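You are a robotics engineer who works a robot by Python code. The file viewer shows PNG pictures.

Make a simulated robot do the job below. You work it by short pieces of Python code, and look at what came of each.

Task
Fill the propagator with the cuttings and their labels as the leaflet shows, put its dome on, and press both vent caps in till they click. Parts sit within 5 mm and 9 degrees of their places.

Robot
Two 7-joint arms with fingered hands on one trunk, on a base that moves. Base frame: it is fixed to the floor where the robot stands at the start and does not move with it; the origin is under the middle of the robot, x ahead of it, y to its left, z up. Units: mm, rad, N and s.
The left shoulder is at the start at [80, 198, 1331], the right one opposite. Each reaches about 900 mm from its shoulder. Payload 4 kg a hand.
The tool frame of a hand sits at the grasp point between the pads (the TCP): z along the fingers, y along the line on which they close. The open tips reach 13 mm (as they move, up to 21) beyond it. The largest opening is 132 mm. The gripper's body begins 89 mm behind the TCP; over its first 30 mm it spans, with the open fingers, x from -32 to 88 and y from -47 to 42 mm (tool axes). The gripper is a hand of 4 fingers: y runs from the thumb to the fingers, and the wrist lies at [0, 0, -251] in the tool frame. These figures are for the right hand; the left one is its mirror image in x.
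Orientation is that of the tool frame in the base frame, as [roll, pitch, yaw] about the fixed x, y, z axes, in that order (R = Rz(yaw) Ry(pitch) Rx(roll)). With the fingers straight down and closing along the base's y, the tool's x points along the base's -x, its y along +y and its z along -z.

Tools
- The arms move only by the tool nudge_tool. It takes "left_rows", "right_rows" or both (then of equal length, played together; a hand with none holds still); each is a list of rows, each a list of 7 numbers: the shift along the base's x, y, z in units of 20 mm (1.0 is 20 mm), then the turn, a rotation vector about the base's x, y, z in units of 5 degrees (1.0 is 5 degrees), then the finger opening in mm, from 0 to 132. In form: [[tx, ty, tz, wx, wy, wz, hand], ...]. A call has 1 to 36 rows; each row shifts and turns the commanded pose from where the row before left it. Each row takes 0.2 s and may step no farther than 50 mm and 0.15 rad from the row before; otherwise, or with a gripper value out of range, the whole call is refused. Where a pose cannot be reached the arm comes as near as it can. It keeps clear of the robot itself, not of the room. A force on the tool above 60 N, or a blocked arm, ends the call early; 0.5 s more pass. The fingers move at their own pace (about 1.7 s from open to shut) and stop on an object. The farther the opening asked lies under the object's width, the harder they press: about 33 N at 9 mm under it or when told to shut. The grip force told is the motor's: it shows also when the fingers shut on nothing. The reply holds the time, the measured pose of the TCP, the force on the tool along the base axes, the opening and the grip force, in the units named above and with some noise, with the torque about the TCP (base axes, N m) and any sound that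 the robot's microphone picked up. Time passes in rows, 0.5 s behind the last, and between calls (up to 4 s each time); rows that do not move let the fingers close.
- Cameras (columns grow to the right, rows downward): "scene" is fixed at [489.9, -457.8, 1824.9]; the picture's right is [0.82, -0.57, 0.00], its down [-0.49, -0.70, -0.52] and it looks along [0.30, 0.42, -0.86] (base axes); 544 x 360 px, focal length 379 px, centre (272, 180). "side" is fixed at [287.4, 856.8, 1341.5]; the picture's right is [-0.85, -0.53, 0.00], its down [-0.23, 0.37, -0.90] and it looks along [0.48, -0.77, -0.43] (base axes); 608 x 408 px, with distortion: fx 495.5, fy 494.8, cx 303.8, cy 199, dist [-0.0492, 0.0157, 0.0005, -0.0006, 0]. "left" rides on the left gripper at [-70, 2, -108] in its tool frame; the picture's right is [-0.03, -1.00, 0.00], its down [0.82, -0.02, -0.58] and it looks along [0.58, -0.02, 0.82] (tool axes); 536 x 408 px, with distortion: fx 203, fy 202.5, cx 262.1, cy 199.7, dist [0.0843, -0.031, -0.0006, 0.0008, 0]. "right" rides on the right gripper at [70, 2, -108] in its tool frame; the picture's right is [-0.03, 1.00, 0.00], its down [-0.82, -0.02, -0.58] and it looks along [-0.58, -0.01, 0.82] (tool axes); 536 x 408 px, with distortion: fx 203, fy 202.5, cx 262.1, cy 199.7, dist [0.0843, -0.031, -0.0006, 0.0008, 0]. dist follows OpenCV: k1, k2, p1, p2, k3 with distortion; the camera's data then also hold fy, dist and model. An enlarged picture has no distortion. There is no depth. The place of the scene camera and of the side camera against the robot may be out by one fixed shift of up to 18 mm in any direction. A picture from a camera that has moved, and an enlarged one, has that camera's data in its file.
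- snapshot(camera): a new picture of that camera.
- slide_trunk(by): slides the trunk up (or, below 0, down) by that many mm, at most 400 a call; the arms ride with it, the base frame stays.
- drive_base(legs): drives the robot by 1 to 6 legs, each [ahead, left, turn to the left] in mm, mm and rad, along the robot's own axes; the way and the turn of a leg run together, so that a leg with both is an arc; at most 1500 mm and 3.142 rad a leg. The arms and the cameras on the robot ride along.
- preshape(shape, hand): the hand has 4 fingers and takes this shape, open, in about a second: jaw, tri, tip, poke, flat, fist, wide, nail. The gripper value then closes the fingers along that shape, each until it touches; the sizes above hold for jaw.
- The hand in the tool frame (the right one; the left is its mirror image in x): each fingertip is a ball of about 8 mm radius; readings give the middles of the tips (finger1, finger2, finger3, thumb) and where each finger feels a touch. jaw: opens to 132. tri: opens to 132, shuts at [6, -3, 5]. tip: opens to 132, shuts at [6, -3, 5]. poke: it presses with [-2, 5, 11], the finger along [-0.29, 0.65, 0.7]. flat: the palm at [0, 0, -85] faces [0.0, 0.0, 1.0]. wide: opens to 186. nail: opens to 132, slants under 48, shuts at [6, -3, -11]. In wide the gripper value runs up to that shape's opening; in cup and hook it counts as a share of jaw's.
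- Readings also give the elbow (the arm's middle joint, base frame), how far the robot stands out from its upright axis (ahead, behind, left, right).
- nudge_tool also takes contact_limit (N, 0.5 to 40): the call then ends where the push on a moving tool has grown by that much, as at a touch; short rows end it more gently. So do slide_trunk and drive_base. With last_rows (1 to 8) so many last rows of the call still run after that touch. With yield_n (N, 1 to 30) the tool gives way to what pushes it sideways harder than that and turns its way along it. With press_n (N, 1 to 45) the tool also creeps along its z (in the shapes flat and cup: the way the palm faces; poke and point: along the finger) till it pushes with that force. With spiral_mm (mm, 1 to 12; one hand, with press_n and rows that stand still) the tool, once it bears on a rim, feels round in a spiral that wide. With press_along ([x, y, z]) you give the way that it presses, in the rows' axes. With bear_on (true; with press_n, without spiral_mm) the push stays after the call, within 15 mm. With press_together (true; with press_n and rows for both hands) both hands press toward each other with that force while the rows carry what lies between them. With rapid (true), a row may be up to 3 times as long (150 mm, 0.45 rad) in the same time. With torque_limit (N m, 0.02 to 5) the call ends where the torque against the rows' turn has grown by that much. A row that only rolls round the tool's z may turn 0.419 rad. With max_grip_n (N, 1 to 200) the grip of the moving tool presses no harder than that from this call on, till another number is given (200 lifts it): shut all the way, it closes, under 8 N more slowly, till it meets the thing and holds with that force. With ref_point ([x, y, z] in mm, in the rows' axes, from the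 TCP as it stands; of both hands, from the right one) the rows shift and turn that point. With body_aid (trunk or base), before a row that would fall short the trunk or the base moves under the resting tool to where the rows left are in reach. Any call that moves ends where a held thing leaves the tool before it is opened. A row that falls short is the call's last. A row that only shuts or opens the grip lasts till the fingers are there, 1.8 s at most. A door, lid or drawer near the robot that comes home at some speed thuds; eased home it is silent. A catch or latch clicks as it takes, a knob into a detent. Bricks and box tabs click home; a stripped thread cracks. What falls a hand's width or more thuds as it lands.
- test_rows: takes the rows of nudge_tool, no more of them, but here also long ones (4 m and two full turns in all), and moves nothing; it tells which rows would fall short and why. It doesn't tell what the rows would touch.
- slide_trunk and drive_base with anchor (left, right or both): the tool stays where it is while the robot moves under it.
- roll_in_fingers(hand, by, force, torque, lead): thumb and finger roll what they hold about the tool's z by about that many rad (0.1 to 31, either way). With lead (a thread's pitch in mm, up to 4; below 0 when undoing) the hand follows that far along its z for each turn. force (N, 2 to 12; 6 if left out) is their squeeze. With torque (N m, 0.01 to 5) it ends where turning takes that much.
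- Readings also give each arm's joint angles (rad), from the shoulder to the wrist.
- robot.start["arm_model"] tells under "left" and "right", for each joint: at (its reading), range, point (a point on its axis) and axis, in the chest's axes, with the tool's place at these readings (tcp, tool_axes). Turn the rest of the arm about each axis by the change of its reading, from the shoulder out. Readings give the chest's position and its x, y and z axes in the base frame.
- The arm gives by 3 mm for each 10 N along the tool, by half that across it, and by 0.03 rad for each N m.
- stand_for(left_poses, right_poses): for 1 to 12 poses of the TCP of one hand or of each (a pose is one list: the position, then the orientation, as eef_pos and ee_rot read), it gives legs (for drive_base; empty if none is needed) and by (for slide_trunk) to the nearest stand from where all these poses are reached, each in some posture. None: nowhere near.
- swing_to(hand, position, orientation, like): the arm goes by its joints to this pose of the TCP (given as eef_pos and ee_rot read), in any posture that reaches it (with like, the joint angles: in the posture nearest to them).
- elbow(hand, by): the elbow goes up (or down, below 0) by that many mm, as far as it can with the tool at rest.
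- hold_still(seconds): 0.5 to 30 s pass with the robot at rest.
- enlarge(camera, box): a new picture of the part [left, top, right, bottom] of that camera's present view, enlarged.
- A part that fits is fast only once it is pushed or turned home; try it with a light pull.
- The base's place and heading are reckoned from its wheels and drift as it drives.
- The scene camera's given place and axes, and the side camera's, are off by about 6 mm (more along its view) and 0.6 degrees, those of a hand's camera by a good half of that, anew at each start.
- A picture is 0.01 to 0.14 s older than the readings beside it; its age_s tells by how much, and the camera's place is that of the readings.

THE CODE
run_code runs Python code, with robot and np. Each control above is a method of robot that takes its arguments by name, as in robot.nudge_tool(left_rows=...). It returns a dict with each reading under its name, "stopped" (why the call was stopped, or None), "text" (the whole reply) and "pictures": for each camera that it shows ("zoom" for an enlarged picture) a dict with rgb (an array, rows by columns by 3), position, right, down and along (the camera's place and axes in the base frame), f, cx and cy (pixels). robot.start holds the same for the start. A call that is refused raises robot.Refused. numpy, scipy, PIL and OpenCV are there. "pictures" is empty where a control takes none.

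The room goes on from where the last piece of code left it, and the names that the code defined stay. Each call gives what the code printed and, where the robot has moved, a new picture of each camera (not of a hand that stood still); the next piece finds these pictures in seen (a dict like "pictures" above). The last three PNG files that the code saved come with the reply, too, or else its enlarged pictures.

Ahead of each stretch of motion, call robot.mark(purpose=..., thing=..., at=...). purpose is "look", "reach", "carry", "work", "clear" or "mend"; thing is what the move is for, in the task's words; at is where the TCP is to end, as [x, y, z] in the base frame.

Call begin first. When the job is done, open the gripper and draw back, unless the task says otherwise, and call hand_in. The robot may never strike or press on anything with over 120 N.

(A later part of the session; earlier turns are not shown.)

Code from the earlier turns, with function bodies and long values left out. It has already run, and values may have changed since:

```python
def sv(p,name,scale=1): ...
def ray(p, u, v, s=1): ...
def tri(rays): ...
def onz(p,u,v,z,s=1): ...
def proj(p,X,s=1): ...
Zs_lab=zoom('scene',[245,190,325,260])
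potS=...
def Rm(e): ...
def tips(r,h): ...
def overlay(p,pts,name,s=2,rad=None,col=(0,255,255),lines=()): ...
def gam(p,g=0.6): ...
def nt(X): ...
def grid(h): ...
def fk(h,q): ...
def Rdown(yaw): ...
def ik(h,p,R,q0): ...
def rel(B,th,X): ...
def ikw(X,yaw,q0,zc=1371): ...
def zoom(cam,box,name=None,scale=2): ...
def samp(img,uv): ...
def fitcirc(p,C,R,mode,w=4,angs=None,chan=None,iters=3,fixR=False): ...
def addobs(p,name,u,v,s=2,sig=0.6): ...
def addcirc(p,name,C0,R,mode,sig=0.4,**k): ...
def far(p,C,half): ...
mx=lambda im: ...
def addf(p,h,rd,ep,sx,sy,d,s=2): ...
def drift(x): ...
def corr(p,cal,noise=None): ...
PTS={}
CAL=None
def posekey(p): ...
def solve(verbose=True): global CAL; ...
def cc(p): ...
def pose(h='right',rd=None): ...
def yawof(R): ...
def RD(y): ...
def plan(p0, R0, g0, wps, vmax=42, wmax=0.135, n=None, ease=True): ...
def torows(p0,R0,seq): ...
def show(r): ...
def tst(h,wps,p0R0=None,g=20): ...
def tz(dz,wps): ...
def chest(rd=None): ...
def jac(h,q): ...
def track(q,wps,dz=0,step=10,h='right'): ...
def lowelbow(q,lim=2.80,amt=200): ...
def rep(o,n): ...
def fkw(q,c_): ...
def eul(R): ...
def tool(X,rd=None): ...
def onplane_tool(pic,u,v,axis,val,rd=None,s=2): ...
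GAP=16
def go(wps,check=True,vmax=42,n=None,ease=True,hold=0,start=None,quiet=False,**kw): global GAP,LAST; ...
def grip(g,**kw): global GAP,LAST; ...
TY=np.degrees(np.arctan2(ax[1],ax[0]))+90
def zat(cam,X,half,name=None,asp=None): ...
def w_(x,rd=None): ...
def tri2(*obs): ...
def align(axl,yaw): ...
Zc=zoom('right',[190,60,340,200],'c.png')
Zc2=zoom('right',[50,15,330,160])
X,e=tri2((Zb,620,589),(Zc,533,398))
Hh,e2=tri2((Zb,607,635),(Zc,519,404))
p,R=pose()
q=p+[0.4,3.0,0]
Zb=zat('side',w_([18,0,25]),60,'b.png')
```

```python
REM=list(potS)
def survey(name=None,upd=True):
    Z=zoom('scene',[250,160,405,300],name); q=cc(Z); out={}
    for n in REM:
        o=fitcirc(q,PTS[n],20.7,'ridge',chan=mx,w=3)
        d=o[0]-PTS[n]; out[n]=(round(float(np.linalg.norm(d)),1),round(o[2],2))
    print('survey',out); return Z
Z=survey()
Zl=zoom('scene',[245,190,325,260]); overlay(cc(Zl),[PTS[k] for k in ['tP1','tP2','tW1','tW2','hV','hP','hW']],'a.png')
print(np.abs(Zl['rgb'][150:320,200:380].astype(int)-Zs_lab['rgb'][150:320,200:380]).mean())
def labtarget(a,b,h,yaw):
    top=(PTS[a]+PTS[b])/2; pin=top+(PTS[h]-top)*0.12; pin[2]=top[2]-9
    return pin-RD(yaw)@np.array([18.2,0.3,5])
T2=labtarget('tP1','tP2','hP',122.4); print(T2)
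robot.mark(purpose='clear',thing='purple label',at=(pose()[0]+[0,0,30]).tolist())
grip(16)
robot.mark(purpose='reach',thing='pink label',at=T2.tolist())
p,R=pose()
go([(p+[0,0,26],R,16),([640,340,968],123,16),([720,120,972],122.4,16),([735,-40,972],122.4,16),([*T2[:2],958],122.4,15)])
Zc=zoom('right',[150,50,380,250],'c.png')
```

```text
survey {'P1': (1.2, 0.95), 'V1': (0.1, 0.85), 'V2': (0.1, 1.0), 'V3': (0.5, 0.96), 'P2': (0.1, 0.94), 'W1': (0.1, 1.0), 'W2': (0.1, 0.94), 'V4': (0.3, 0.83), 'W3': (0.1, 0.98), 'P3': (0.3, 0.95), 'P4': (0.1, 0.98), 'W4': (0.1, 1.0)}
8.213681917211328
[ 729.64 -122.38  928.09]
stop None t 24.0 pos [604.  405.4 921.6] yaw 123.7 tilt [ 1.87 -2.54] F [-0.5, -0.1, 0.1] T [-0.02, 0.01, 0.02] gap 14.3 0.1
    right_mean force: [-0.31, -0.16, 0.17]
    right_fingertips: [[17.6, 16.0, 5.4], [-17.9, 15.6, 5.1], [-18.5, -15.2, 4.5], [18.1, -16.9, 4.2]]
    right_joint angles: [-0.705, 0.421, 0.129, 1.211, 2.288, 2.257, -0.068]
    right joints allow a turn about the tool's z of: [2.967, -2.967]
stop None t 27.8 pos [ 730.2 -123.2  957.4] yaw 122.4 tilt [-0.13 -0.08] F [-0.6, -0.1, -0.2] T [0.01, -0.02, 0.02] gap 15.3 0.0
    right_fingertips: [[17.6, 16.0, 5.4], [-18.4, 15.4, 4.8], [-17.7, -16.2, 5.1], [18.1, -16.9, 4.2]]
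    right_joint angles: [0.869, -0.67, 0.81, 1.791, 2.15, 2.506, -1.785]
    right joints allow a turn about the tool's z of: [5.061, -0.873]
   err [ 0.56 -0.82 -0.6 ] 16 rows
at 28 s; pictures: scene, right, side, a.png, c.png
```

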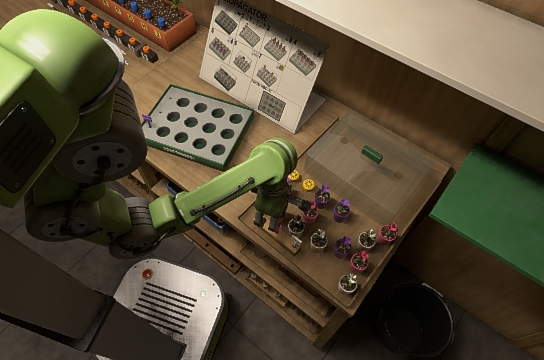

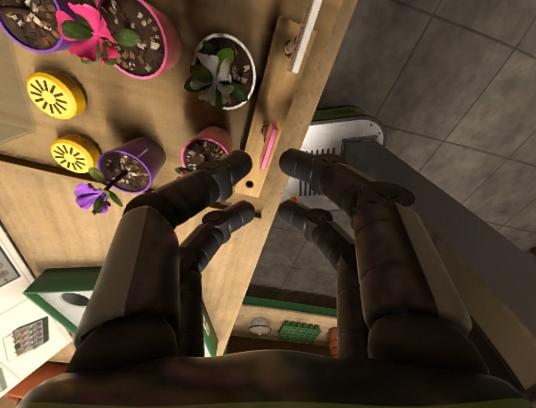

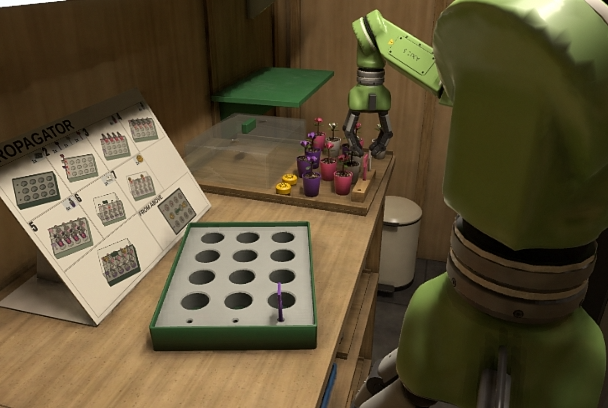

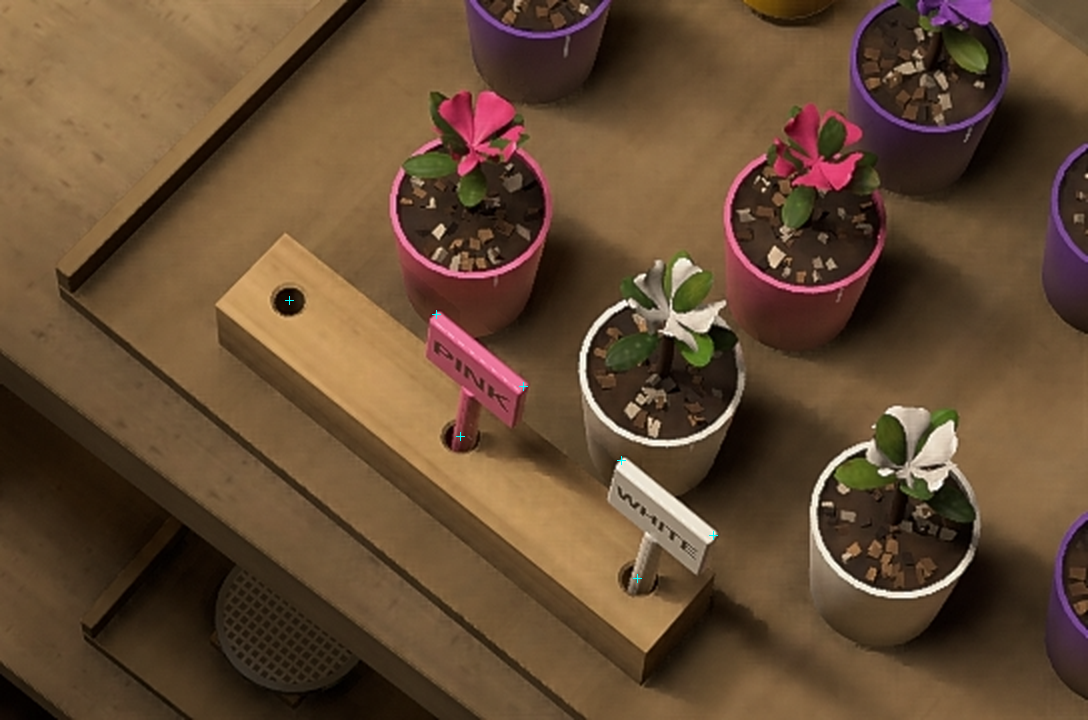

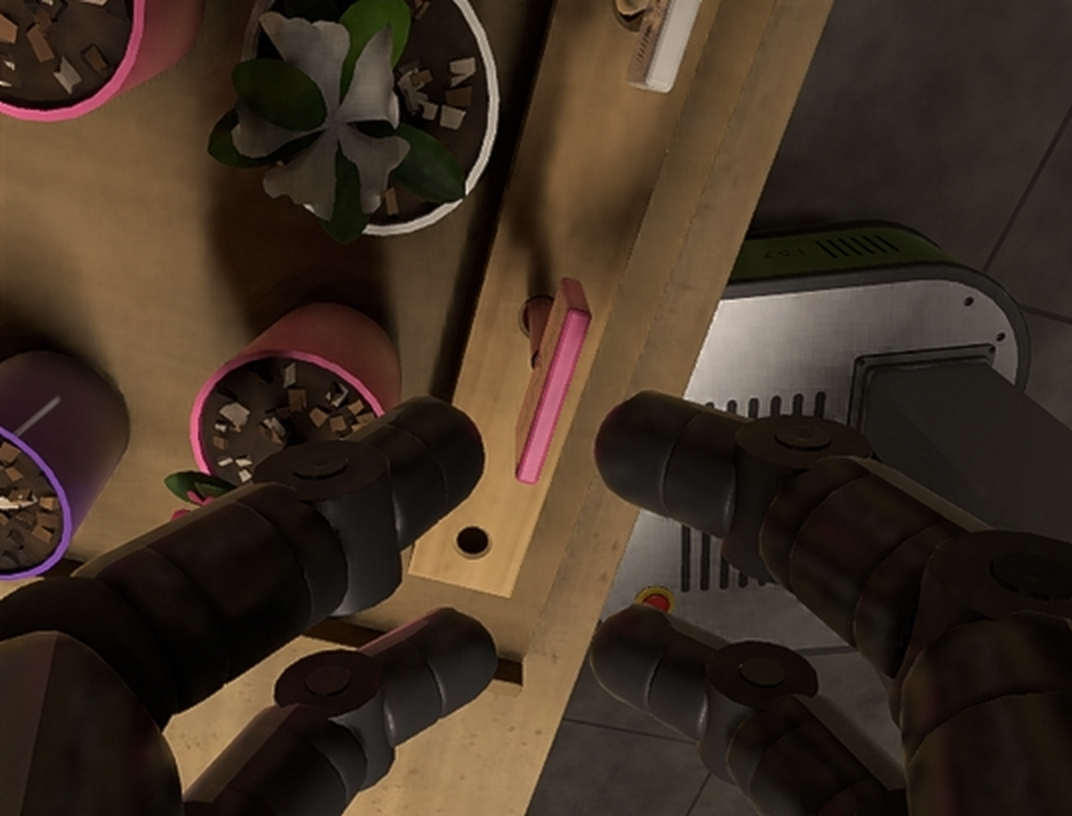

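```python
addobs(Zc,'tP1',528,478,sig=2); addobs(Zc,'tP2',577,316,sig=2); addobs(Zc,'hV',472,541,sig=.8); addobs(Zc,'tW1',659,86,sig=2)
solve(False); print({k:(CAL[k][:3],np.degrees(CAL[k][3:])) for k in ['right',posekey(Zc)]})
a=tool(onz(cc(Zc),528,478,PTS['tP1'][2],2))[0]; b=tool(onz(cc(Zc),577,316,PTS['tP2'][2],2))[0]; print(a,b,(a+b)/2, tool([PTS['tP1'],PTS['tP2'],PTS['hP']]))
print('pinch mid',(onplane_tool(Zc,484,455,2,5)+onplane_tool(Zc,596,447,2,5))/2)
```

```text
{'right': (array([-3.27, -2.31,  2.2 ]), array([-0.2 ,  0.08, -0.  ])), ('right', np.float64(767.2), np.float64(-182.5), np.float64(1065.3)): (array([-0.01,  0.11,  0.07]), array([0.02, 0.01, 0.  ]))}
[ 4.74 -3.51 24.59] [31.12  4.53 26.1 ] [17.93  0.51 25.35] [[ 4.44 -3.96 24.59]
 [31.41  4.74 26.1 ]
 [13.45 -0.38 84.11]]
pinch mid [18.85 -1.6   5.  ]
at 28 s; pictures: none, as the robot has not moved
```

```python
p,R=pose(); T2=w_([-0.7,0.6,0]); T2[2]=928.3
robot.mark(purpose='reach',thing='pink label',at=T2.tolist())
go([(T2,122.4,15)],vmax=14)
r=grip(0,max_grip_n=10)
Zc=zoom('right',[190,90,340,220],'c.png')
assert r['right_grip_force']>5 and 'right_touch' in r['text']
robot.mark(purpose='carry',thing='pink label',at=[713,477,922])
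p,R=pose()
go([(p+[0.3,-1.2,26],122.4,0),(p+[-4,14,42],122.6,0)],vmax=14)
Za=zat('scene',w_([18,0,35]),65,'a.png'); Zb=zat('side',w_([18,0,35]),65,'b.png')
```

```text
stop None t 29.1 pos [ 729.7 -121.9  927.7] yaw 122.4 tilt [-0.13 -0.08] F [0.1, -0.5, -0.2] T [0.02, 0.02, 0.0] gap 15.3 0.1
    right_fingertips: [[17.6, 16.0, 5.4], [-18.4, 15.4, 4.8], [-17.7, -16.2, 5.1], [18.1, -16.9, 4.2]]
    right_joint angles: [0.866, -0.623, 0.688, 1.794, 2.251, 2.368, -1.681]
    right joints allow a turn about the tool's z of: [4.887, -1.396]
   err [ 0.38  1.03 -0.6 ] 4 rows
stop None t 30.2 pos [ 728.3 -123.3  928.9] yaw 122.4 tilt [-0.09 -0.13] F [-0.3, -0.2, -0.4] T [0.0, 0.01, 0.01] gap 0.1 10.3
    right_mean force: [0.25, -0.02, 0.21]
    right_fingertips: [[18.4, 8.1, 4.6], [-18.0, 6.0, 4.7], [-17.9, -5.7, 3.7], [18.0, -7.2, 4.8]]
    right_touch: [[18.9, 1.8, 4.8], -, -, [18.6, -1.9, 5.2]]
    right_joint angles: [0.867, -0.625, 0.686, 1.796, 2.251, 2.367, -1.682]
    right joints allow a turn about the tool's z of: [4.887, -1.396]
stop None t 31.7 pos [ 724.  -110.3  970. ] yaw 122.8 tilt [0.32 0.2 ] F [0.3, -0.5, -0.9] T [-0.02, 0.0, 0.0] gap 0.2 10.2
    right_fingertips: [[18.4, 8.1, 4.6], [-17.7, 4.1, 4.0], [-18.0, -5.0, 4.1], [18.0, -7.2, 4.8]]
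    right_touch: [[18.5, 2.5, 4.7], -, -, [17.7, -2.0, 5.6]]
    right_joint angles: [0.824, -0.717, 0.848, 1.826, 2.121, 2.553, -1.782]
    right joints allow a turn about the tool's z of: [5.061, 0.0]
   err [-0.3 -1.  -0.9] 6 rows
at 32 s; pictures: scene, right, side, c.png, a.png, b.png
```

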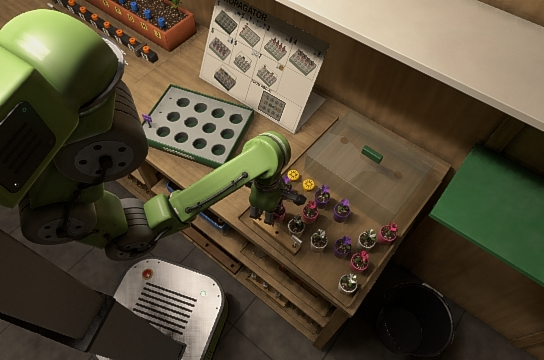

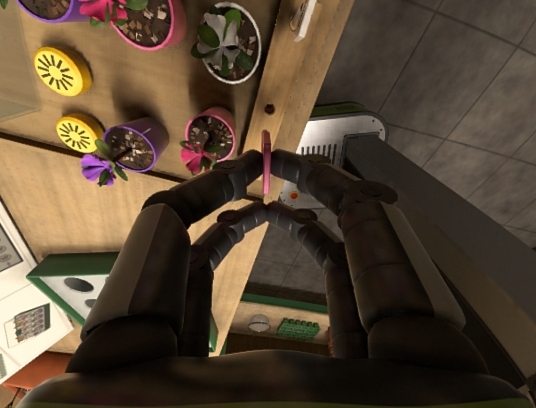

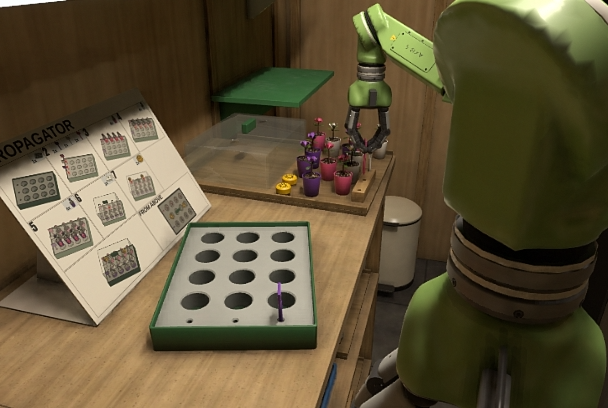

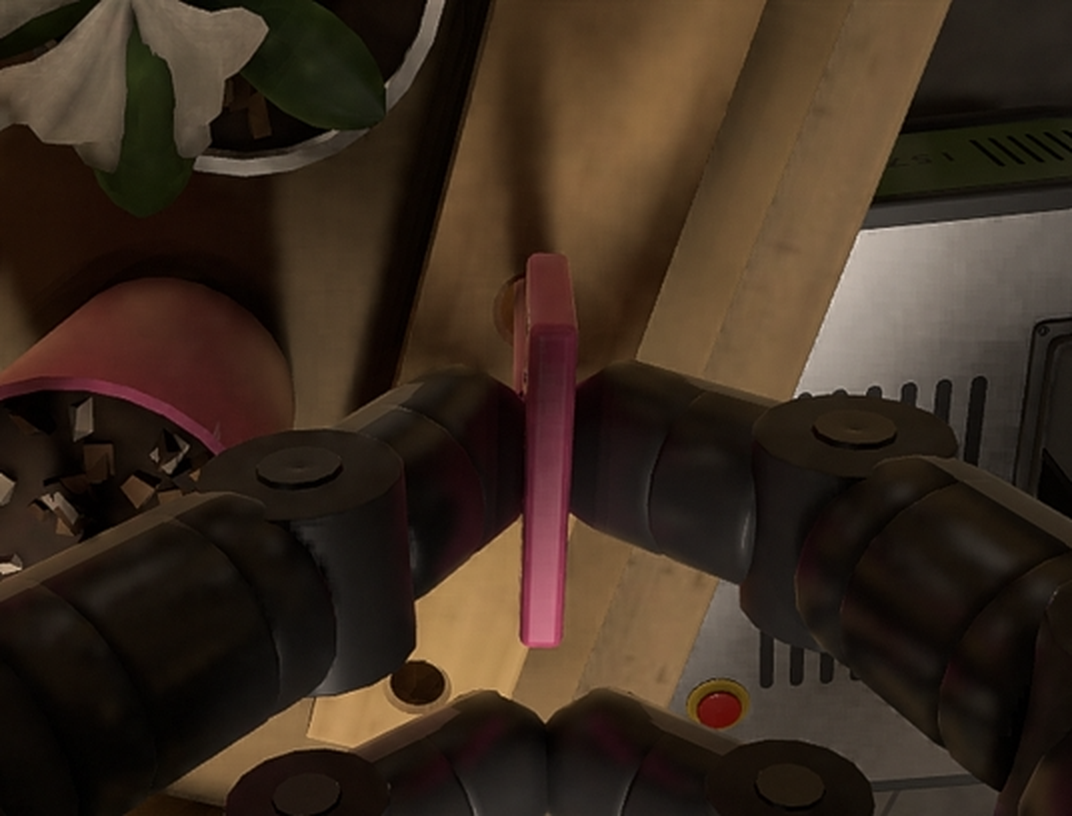

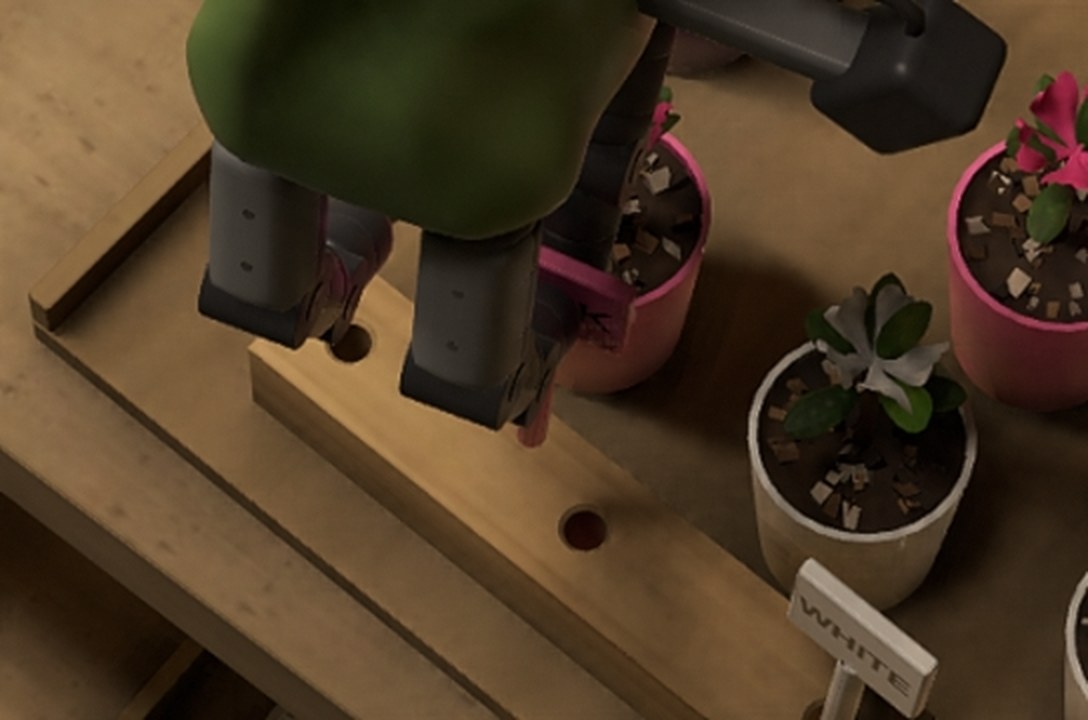

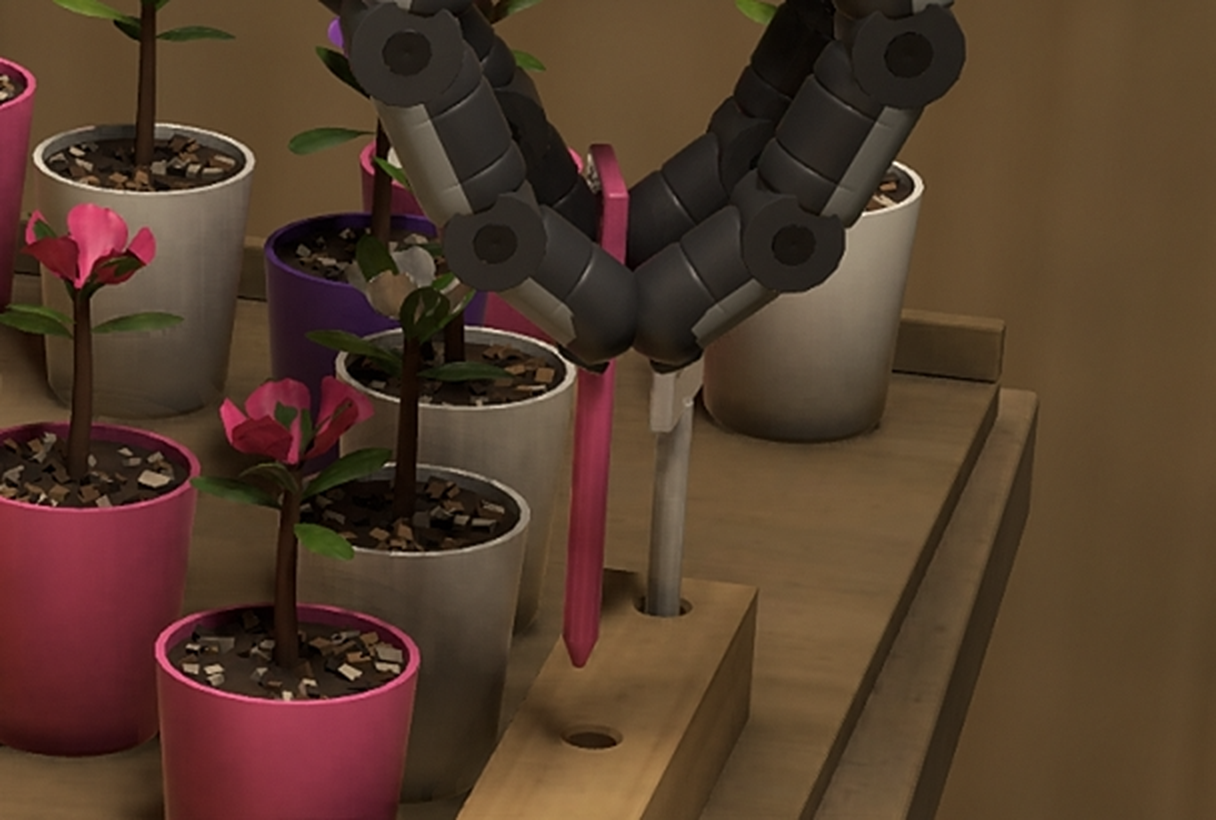

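```python
a,e=tri2((Za,533,436),(Zb,581,638)); c_,e3=tri2((Za,627,293),(Zb,600,148)); print(tool([a,c_]),e,e3)
Zc=zoom('right',[190,90,340,220])
cT=tool(c_)[0]; sho=tool(a)[0]
bT=onplane_tool(Zb,616,196,0,cT[0]-27); print(bT)
top=(bT+cT)/2; axl=(sho-top)/np.linalg.norm(sho-top); tipL=sho+axl*5.2; print(top,axl*100,np.linalg.norm(sho-top),tipL)
RL=align(axl,TY-1); H=PTS['lb']
Tp=H+[0,0,8]-RL@tipL; print(Tp)
go([([722,-20,974],123,0),([730,200,980],123,0),(Tp+[4,-22,11],RL,0),(Tp,RL,0)])
Za=zat('scene',w_([18,0,45]),65,'a.png'); Zb=zat('side',w_([18,0,45]),60,'b.png'); Zc=zoom('right',[190,60,340,200],'c.png')
```

```text
[[15.17 -2.11 73.59]
 [32.8  -1.73 -4.03]] [0.1, 0.1] [0.2, 0.2]
[ 5.8  -2.75 -5.37]
[19.3  -2.24 -4.7 ] [-5.27  0.17 99.86] 78.39537140682111 [14.9  -2.1  78.78]
[712.06 476.95 959.78]
stop stopped in row 1 (right hand): the arm was blocked (arm near the robot's body); the commanded pose is now the measured one t 32.7 pos [ 725.6 -109.5  970.2] yaw 122.8 tilt [0.26 0.3 ] F [0.6, -0.1, -0.4] T [-0.01, 0.02, -0.04] gap 0.2 10.1
    right_fingertips: [[18.4, 8.1, 4.6], [-17.7, 4.1, 4.0], [-18.0, -5.0, 4.1], [18.0, -7.2, 4.8]]
    right_touch: [[19.3, 2.2, 4.5], -, -, [18.6, -1.3, 5.1]]
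    right_joint angles: [0.826, -0.702, 0.829, 1.845, 2.091, 2.592, -1.815]
    right joints allow a turn about the tool's z of: [5.061, 0.0]
    stops so far: 1
    stopped in row 1 (right hand): the arm was blocked (arm near the robot's body); the commanded pose is now the measured one
   err [  13.54 -586.45   10.42] 16 rows
at 33 s; pictures: scene, side, a.png, b.png, c.png
```

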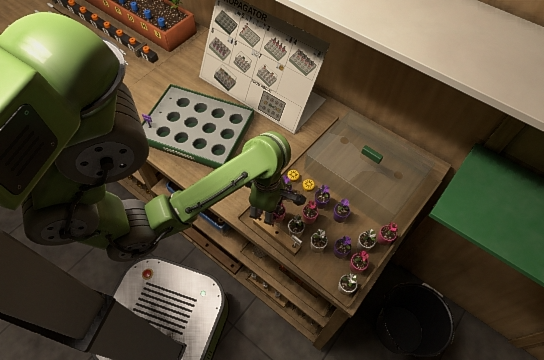

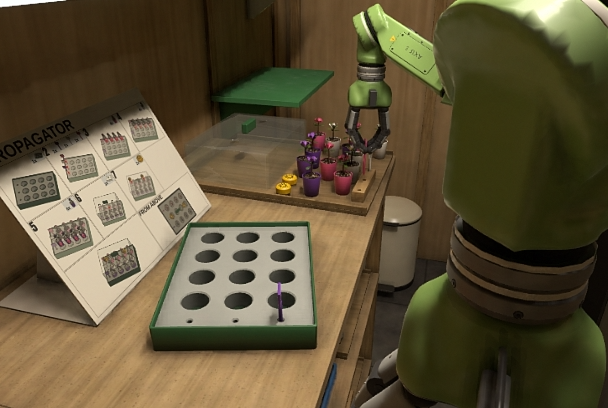

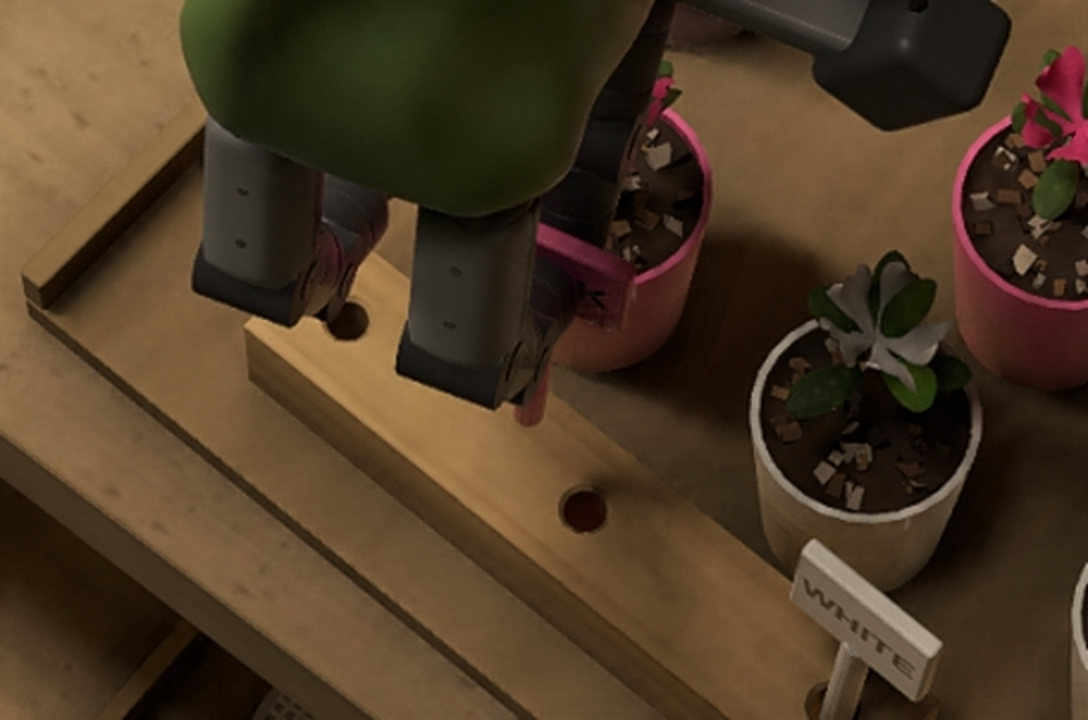

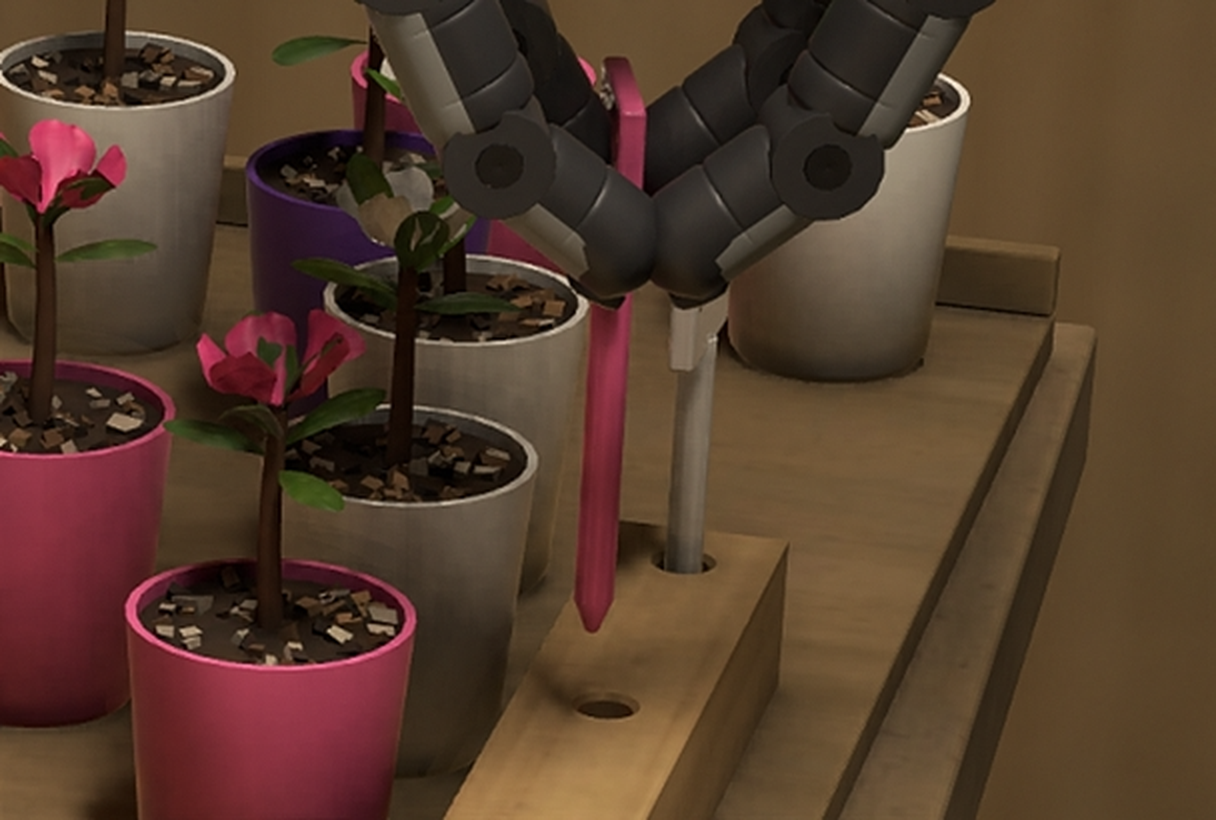

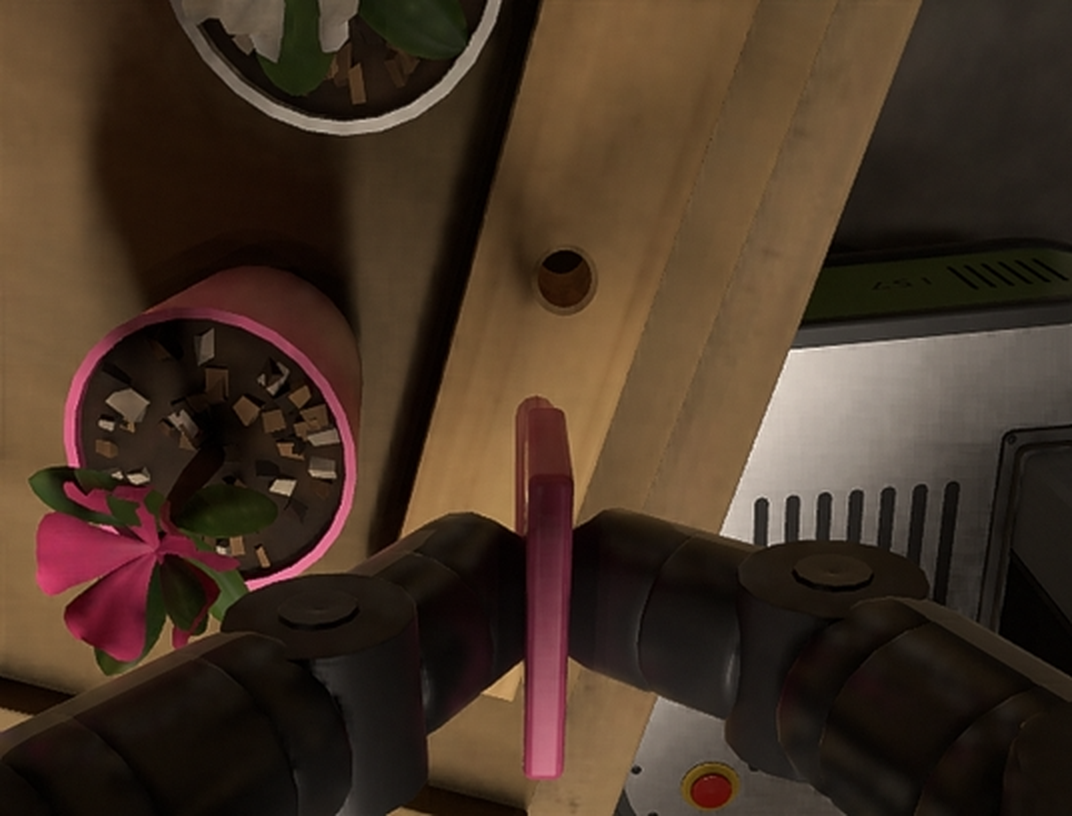

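```python
robot.mark(purpose='carry',thing='pink label',at=[712,477,922])
r=robot.elbow(hand='right',by=-30); LAST=r; show(r); print(r['right_elbow'])
tipL=np.array([16.6,1.0,79.6]); Tp=PTS['lb']+[0,0,8]-RL@tipL; print(Tp)
assert r['right_joint angles'][1]>-0.66
go([([730,-20,970],123,0),([738,200,978],123,0),(Tp+[4,-22,11],RL,0),(Tp,RL,0)])
Za=zat('scene',w_([18,0,45]),65,'a.png'); Zb=zat('side',w_([18,0,45]),60,'b.png'); Zc=zoom('right',[190,60,340,200],'c.png')
```

```text
stop None t 33.5 pos [ 725.6 -109.4  970.1] yaw 122.9 tilt [0.21 0.27] F [-0.4, 0.1, 0.3] T [-0.02, 0.03, 0.01] gap 0.2 10.1
    right_fingertips: [[18.4, 8.1, 4.6], [-17.7, 4.1, 4.0], [-18.0, -5.0, 4.1], [18.0, -7.2, 4.8]]
    right_touch: [[19.3, 1.1, 4.9], -, -, [17.8, -1.0, 5.3]]
    right_joint angles: [0.824, -0.695, 0.826, 1.855, 2.063, 2.623, -1.841]
    stops so far: 1
[436.0, -56.3, 1132.5]
[713.71 480.1  960.51]
Traceback (most recent call last):
  File "code42", line 5, in <module>
    assert r['right_joint angles'][1]>-0.66
           ^^^^^^^^^^^^^^^^^^^^^^^^^^^^^^^^
AssertionError
at 34 s; pictures: scene, side
```

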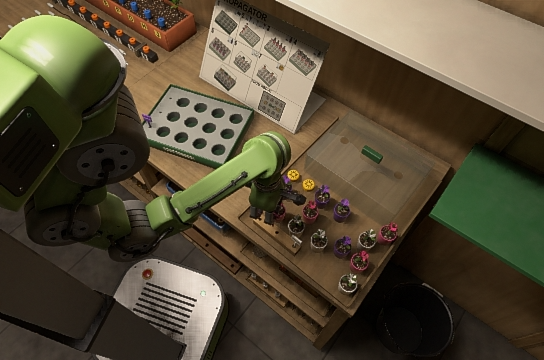

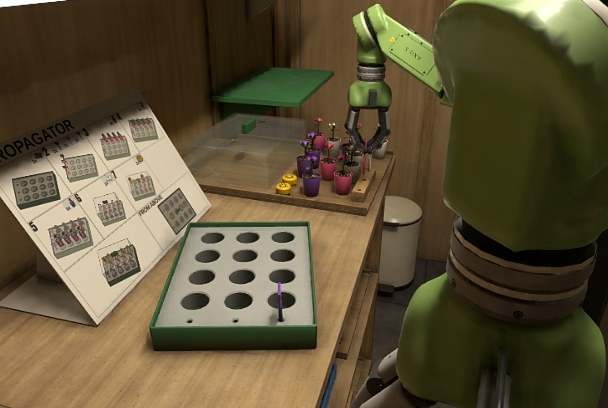

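```python
print(LAST['text'])
def j2path(wps):
    p0,R0=pose(); W=[(np.array(p,float),RD(y) if np.isscalar(y) else y,g) for p,y,g in wps]
    seq=plan(p0,R0,GAP,W); q=np.array(LAST['right_joint angles']); out=[]
    for p,R,g in seq:
        q=track(q,[(p,yawof(R))],step=25)[-1][1]; out.append((p.round(0).tolist(),round(q[0],2),round(q[1],2),round(q[5],2)))
    return out,robot.test_rows(right_rows=torows(p0,R0,seq))['text'].split('\n')[0]
wp=[([730,-98,964],123,0),([724,-60,962],123,0),([732,10,964],123,0),([745,200,978],123,0),(Tp+[4,-22,11],RL,0),(Tp,RL,0)]
o,t=j2path(wp); print(t); [print(x) for x in o]
print(nt([w_(tipL),PTS['P1'],PTS['V1']]),nt(np.array([w[0] for w in wp[:4]])+RD(123)@tipL))
```

```text
time_s: 33.5
left_eef_pos: [303.7, 643.2, 1059.0]
left_ee_rot: [3.14, 0.0, -1.436]
left_contact_force: [-0.2, -1.2, 0.0]
left_ft_torque: [0.02, -0.01, 0.01]
left_finger_gap: 132.1
left_grip_force: 0.1
left_shape: jaw
left_fingertips: [[-18.1, 74.6, 5.1], [18.4, 74.2, 4.5], [18.5, -73.9, 5.1], [-18.1, -73.7, 4.7]]
left_joint angles: [0.796, -0.391, 1.484, 0.89, 2.058, 2.623, -2.384]
left_elbow: [264.1, 351.7, 1221.3]
right_eef_pos: [725.6, -109.4, 970.1]
right_ee_rot: [-3.136, 0.002, -0.997]
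right_contact_force: [-0.4, 0.1, 0.3]
right_ft_torque: [-0.02, 0.03, 0.01]
right_finger_gap: 0.2
right_grip_force: 10.1
right_shape: tip
right_fingertips: [[18.4, 8.1, 4.6], [-17.7, 4.1, 4.0], [-18.0, -5.0, 4.1], [18.0, -7.2, 4.8]]
right_touch: [[19.3, 1.1, 4.9], -, -, [17.8, -1.0, 5.3]]
right_joint angles: [0.824, -0.695, 0.826, 1.855, 2.063, 2.623, -1.841]
right_elbow: [436.0, -56.3, 1132.5]
trunk travel left (down, up): [-834.0, 6.0]
robot x, y, heading: [305.0, 45.2, 0.635]
stands out: [443.0, 275.0, 570.0, 471.0]
chest position: [304.4, 45.3, 1421.5]
chest axes: [[0.8029, 0.5961, -0.0009], [-0.5961, 0.8029, -0.0005], [0.0005, 0.0009, 1.0]]
stops so far: 1
every row is in reach
([729.0, -91.0, 963.0], np.float64(0.74), np.float64(-0.67), np.float64(2.61))
([724.0, -57.0, 962.0], np.float64(0.6), np.float64(-0.66), np.float64(2.62))
([729.0, -15.0, 963.0], np.float64(0.43), np.float64(-0.62), np.float64(2.65))
([733.0, 26.0, 965.0], np.float64(0.28), np.float64(-0.55), np.float64(2.69))
([737.0, 67.0, 968.0], np.float64(0.15), np.float64(-0.48), np.float64(2.74))
([741.0, 108.0, 972.0], np.float64(0.04), np.float64(-0.4), np.float64(2.77))
([744.0, 149.0, 976.0], np.float64(-0.06), np.float64(-0.3), np.float64(2.8))
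([745.0, 191.0, 978.0], np.float64(-0.14), np.float64(-0.18), np.float64(2.79))
([744.0, 232.0, 978.0], np.float64(-0.22), np.float64(-0.04), np.float64(2.76))
([742.0, 273.0, 978.0], np.float64(-0.29), np.float64(0.1), np.float64(2.7))
([738.0, 315.0, 977.0], np.float64(-0.35), np.float64(0.24), np.float64(2.62))
([733.0, 356.0, 976.0], np.float64(-0.4), np.float64(0.39), np.float64(2.51))
([727.0, 397.0, 975.0], np.float64(-0.45), np.float64(0.54), np.float64(2.38))
([721.0, 438.0, 973.0], np.float64(-0.5), np.float64(0.71), np.float64(2.22))
([716.0, 468.0, 968.0], np.float64(-0.52), np.float64(0.86), np.float64(2.06))
([714.0, 480.0, 961.0], np.float64(-0.54), np.float64(0.95), np.float64(1.94))
[[  56.61 -321.77  890.46]
 [ 102.88 -300.74  896.9 ]
 [ 169.66 -269.85  896.5 ]] [[  63.65 -312.3   884.4 ]
 [  68.4  -274.13  882.4 ]
 [  95.45 -209.07  884.4 ]
 [ 160.51  -30.08  898.4 ]]
at 34 s; pictures: scene, side
```

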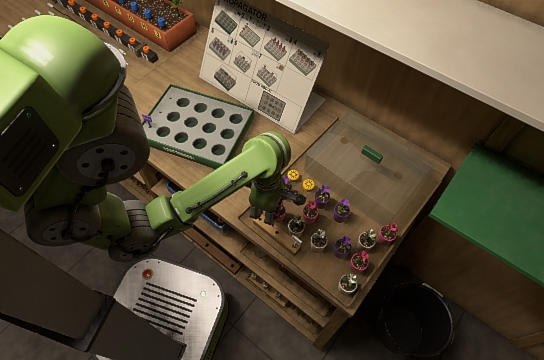

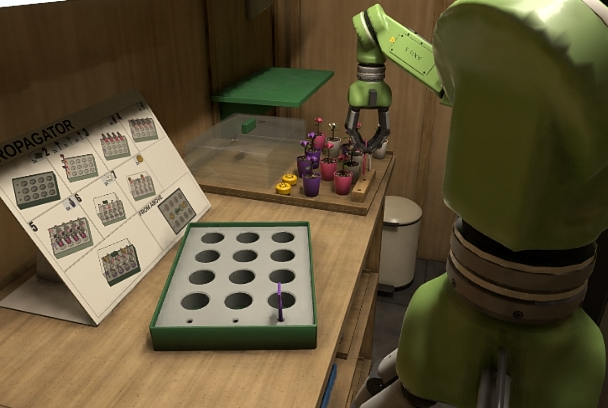

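```python
r=go(wp)
if not r['stopped']:
    Za=zat('scene',w_([18,0,45]),65,'a.png'); Zb=zat('side',w_([18,0,45]),60,'b.png'); Zc=zoom('right',[190,60,340,200],'c.png')
print(r['chest position'])
```

```text
stop None t 37.3 pos [713.5 479.1 958.8] yaw 123.0 tilt [ 1.7  -2.45] F [0.3, -0.2, -0.5] T [-0.01, -0.05, -0.02] gap 0.1 9.9
    right_fingertips: [[18.4, 8.1, 4.6], [-17.7, 4.1, 4.0], [-18.0, -5.0, 4.1], [18.0, -7.2, 4.8]]
    right_touch: [[18.9, 1.4, 4.9], -, -, [18.1, -2.3, 4.5]]
    right_joint angles: [-0.553, 0.958, -0.049, 0.648, 2.473, 1.93, -0.01]
    right joints allow a turn about the tool's z of: [2.967, -3.142]
    stops so far: 1
   err [-0.21 -1.   -1.71] 16 rows
[304.3, 48.3, 1423.7]
at 37 s; pictures: scene, right, side, a.png, b.png, c.png
```

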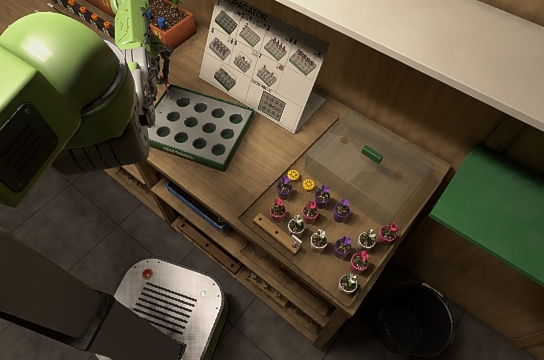

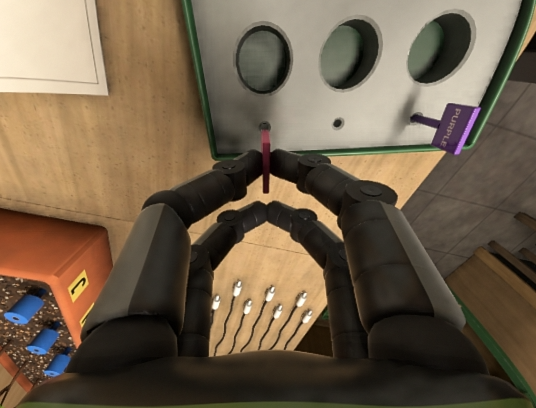

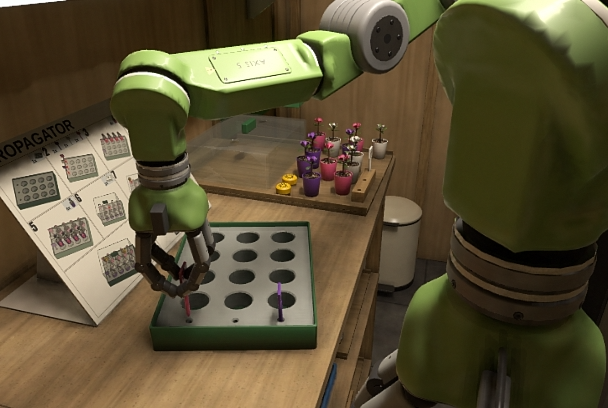

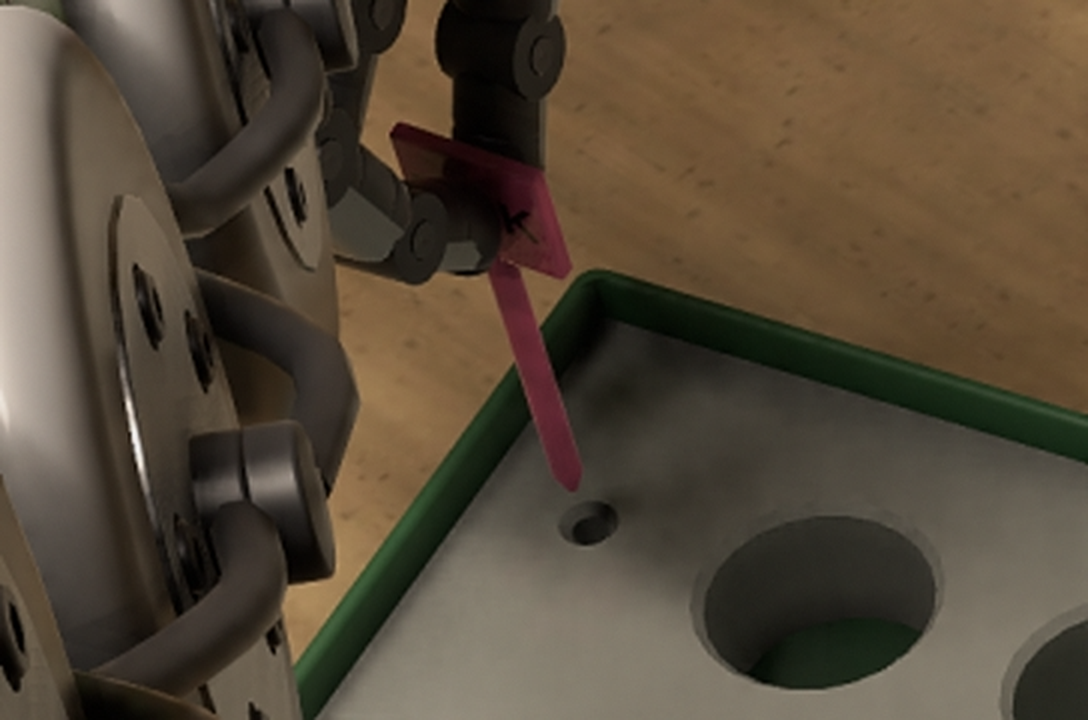

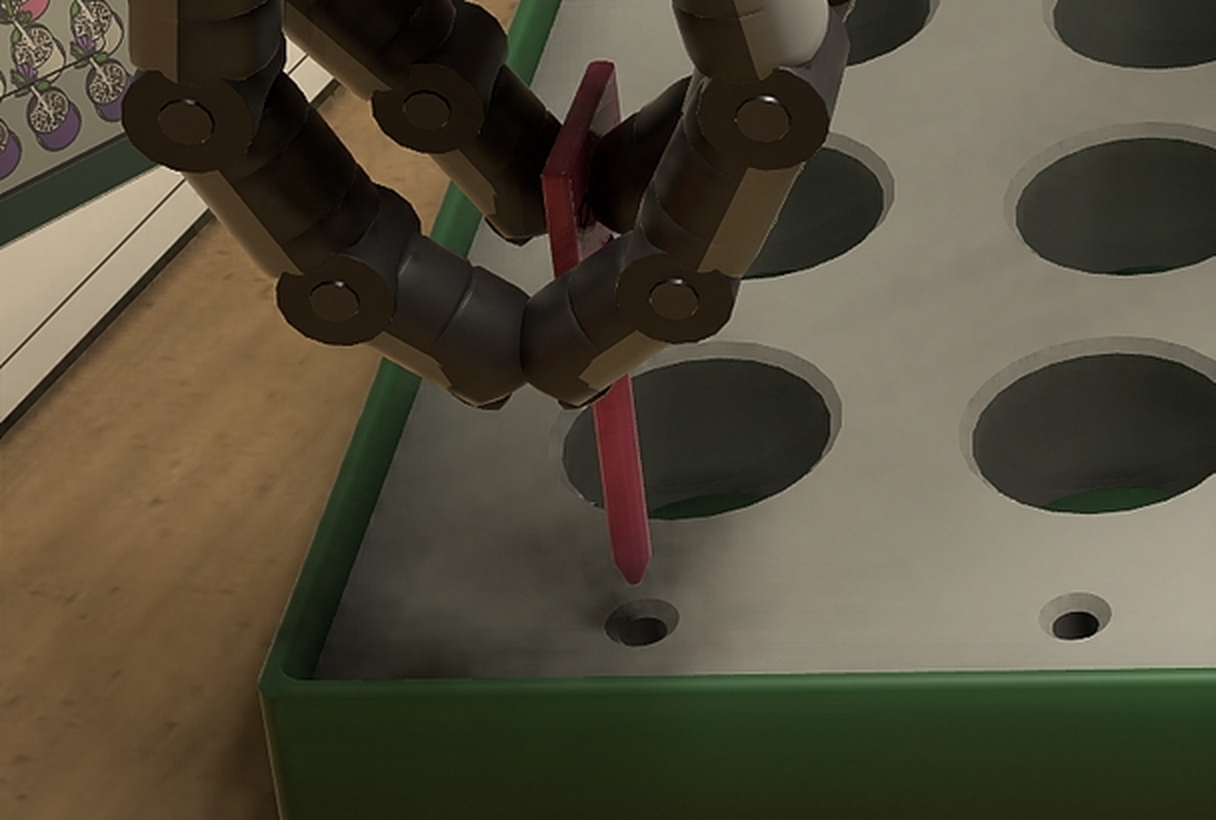

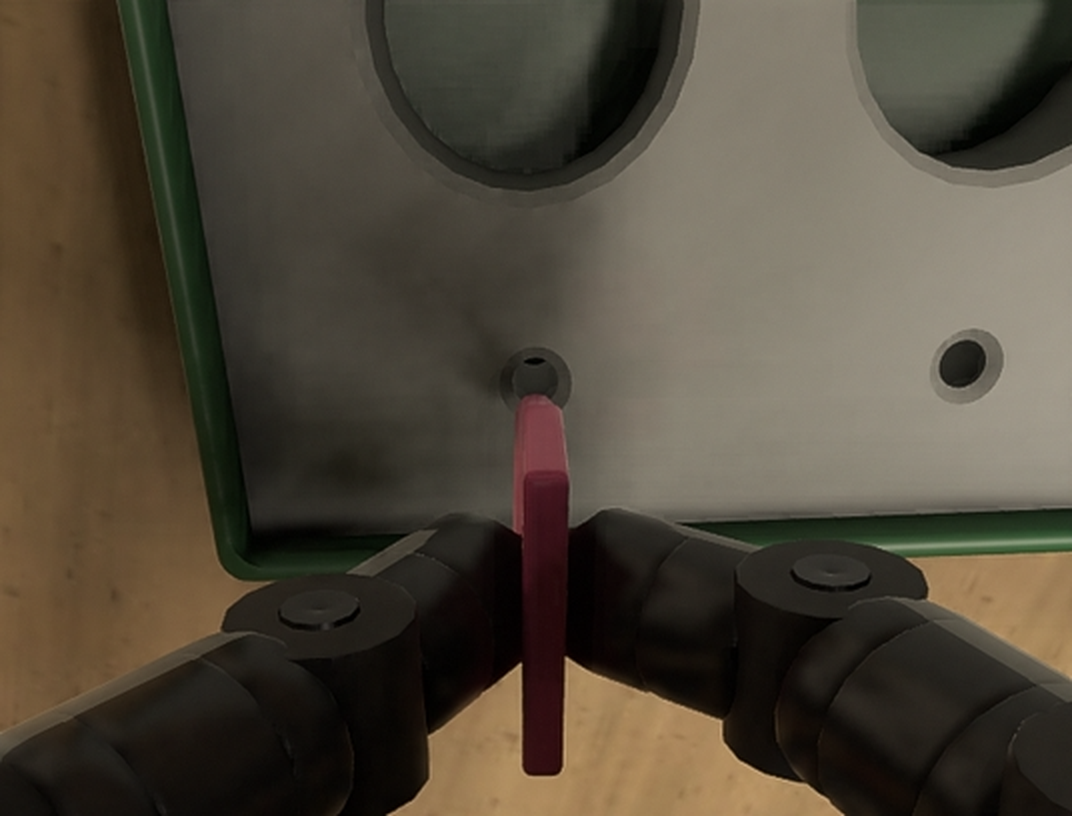

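```python
X,e=tri2((Za,574,488),(Zb,635,581)); Hh,e2=tri2((Za,589,523),(Zb,642,622)); print(X,e,Hh,e2,tool(X),X-Hh)
addobs(Zc,'lb',536,383,sig=1); addobs(Zc,'lm',966,366,sig=1)
d=X-Hh; assert np.linalg.norm(d[:2])<4
p,R=pose(); q=p-[d[0],d[1],0]; dep=d[2]+30.7+3
robot.mark(purpose='carry',thing='pink label',at=(q-[0,0,dep-3]).tolist())
r=go([(q-[0,0,3.5],R,0),(q-[0,0,10],R,0),(q-[0,0,dep],R,0)],vmax=5,ease=False,contact_limit=3)
Zb=zat('side',w_([18,0,25]),60,'b.png')
```

```text
[723.74 463.41 882.81] [0.1, 0.1] [724.22 462.54 874.14] [0.1, 0.1] [[14.76  0.08 76.86]] [-0.48  0.87  8.67]
stop stopped in row 9 (right hand): the force on the tool changed by as much as was asked; the commanded pose now lies on the row's line, as far along as the tool got t 39.9 pos [714.1 480.5 921.3] yaw 123.0 tilt [ 1.7  -2.45] F [-0.7, -0.7, 1.4] T [-0.02, -0.04, -0.03] gap 0.1 9.9
    right_fingertips: [[18.4, 8.1, 4.6], [-17.7, 4.1, 4.0], [-18.0, -5.0, 4.1], [18.0, -7.2, 4.8]]
    right_touch: [[19.4, 1.7, 5.0], -, -, [18.2, -1.7, 4.9]]
    right_joint angles: [-0.552, 1.162, -0.195, 0.333, 2.63, 1.581, 0.159]
    right joints allow a turn about the tool's z of: [2.793, -3.142]
    stops so far: 1
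    stopped in row 9 (right hand): the force on the tool changed by as much as was asked; the commanded pose now lies on the row's line, as far along as the tool got
   err [0.12 2.27 4.87] 9 rows
at 40 s; pictures: scene, right, side, b.png
```

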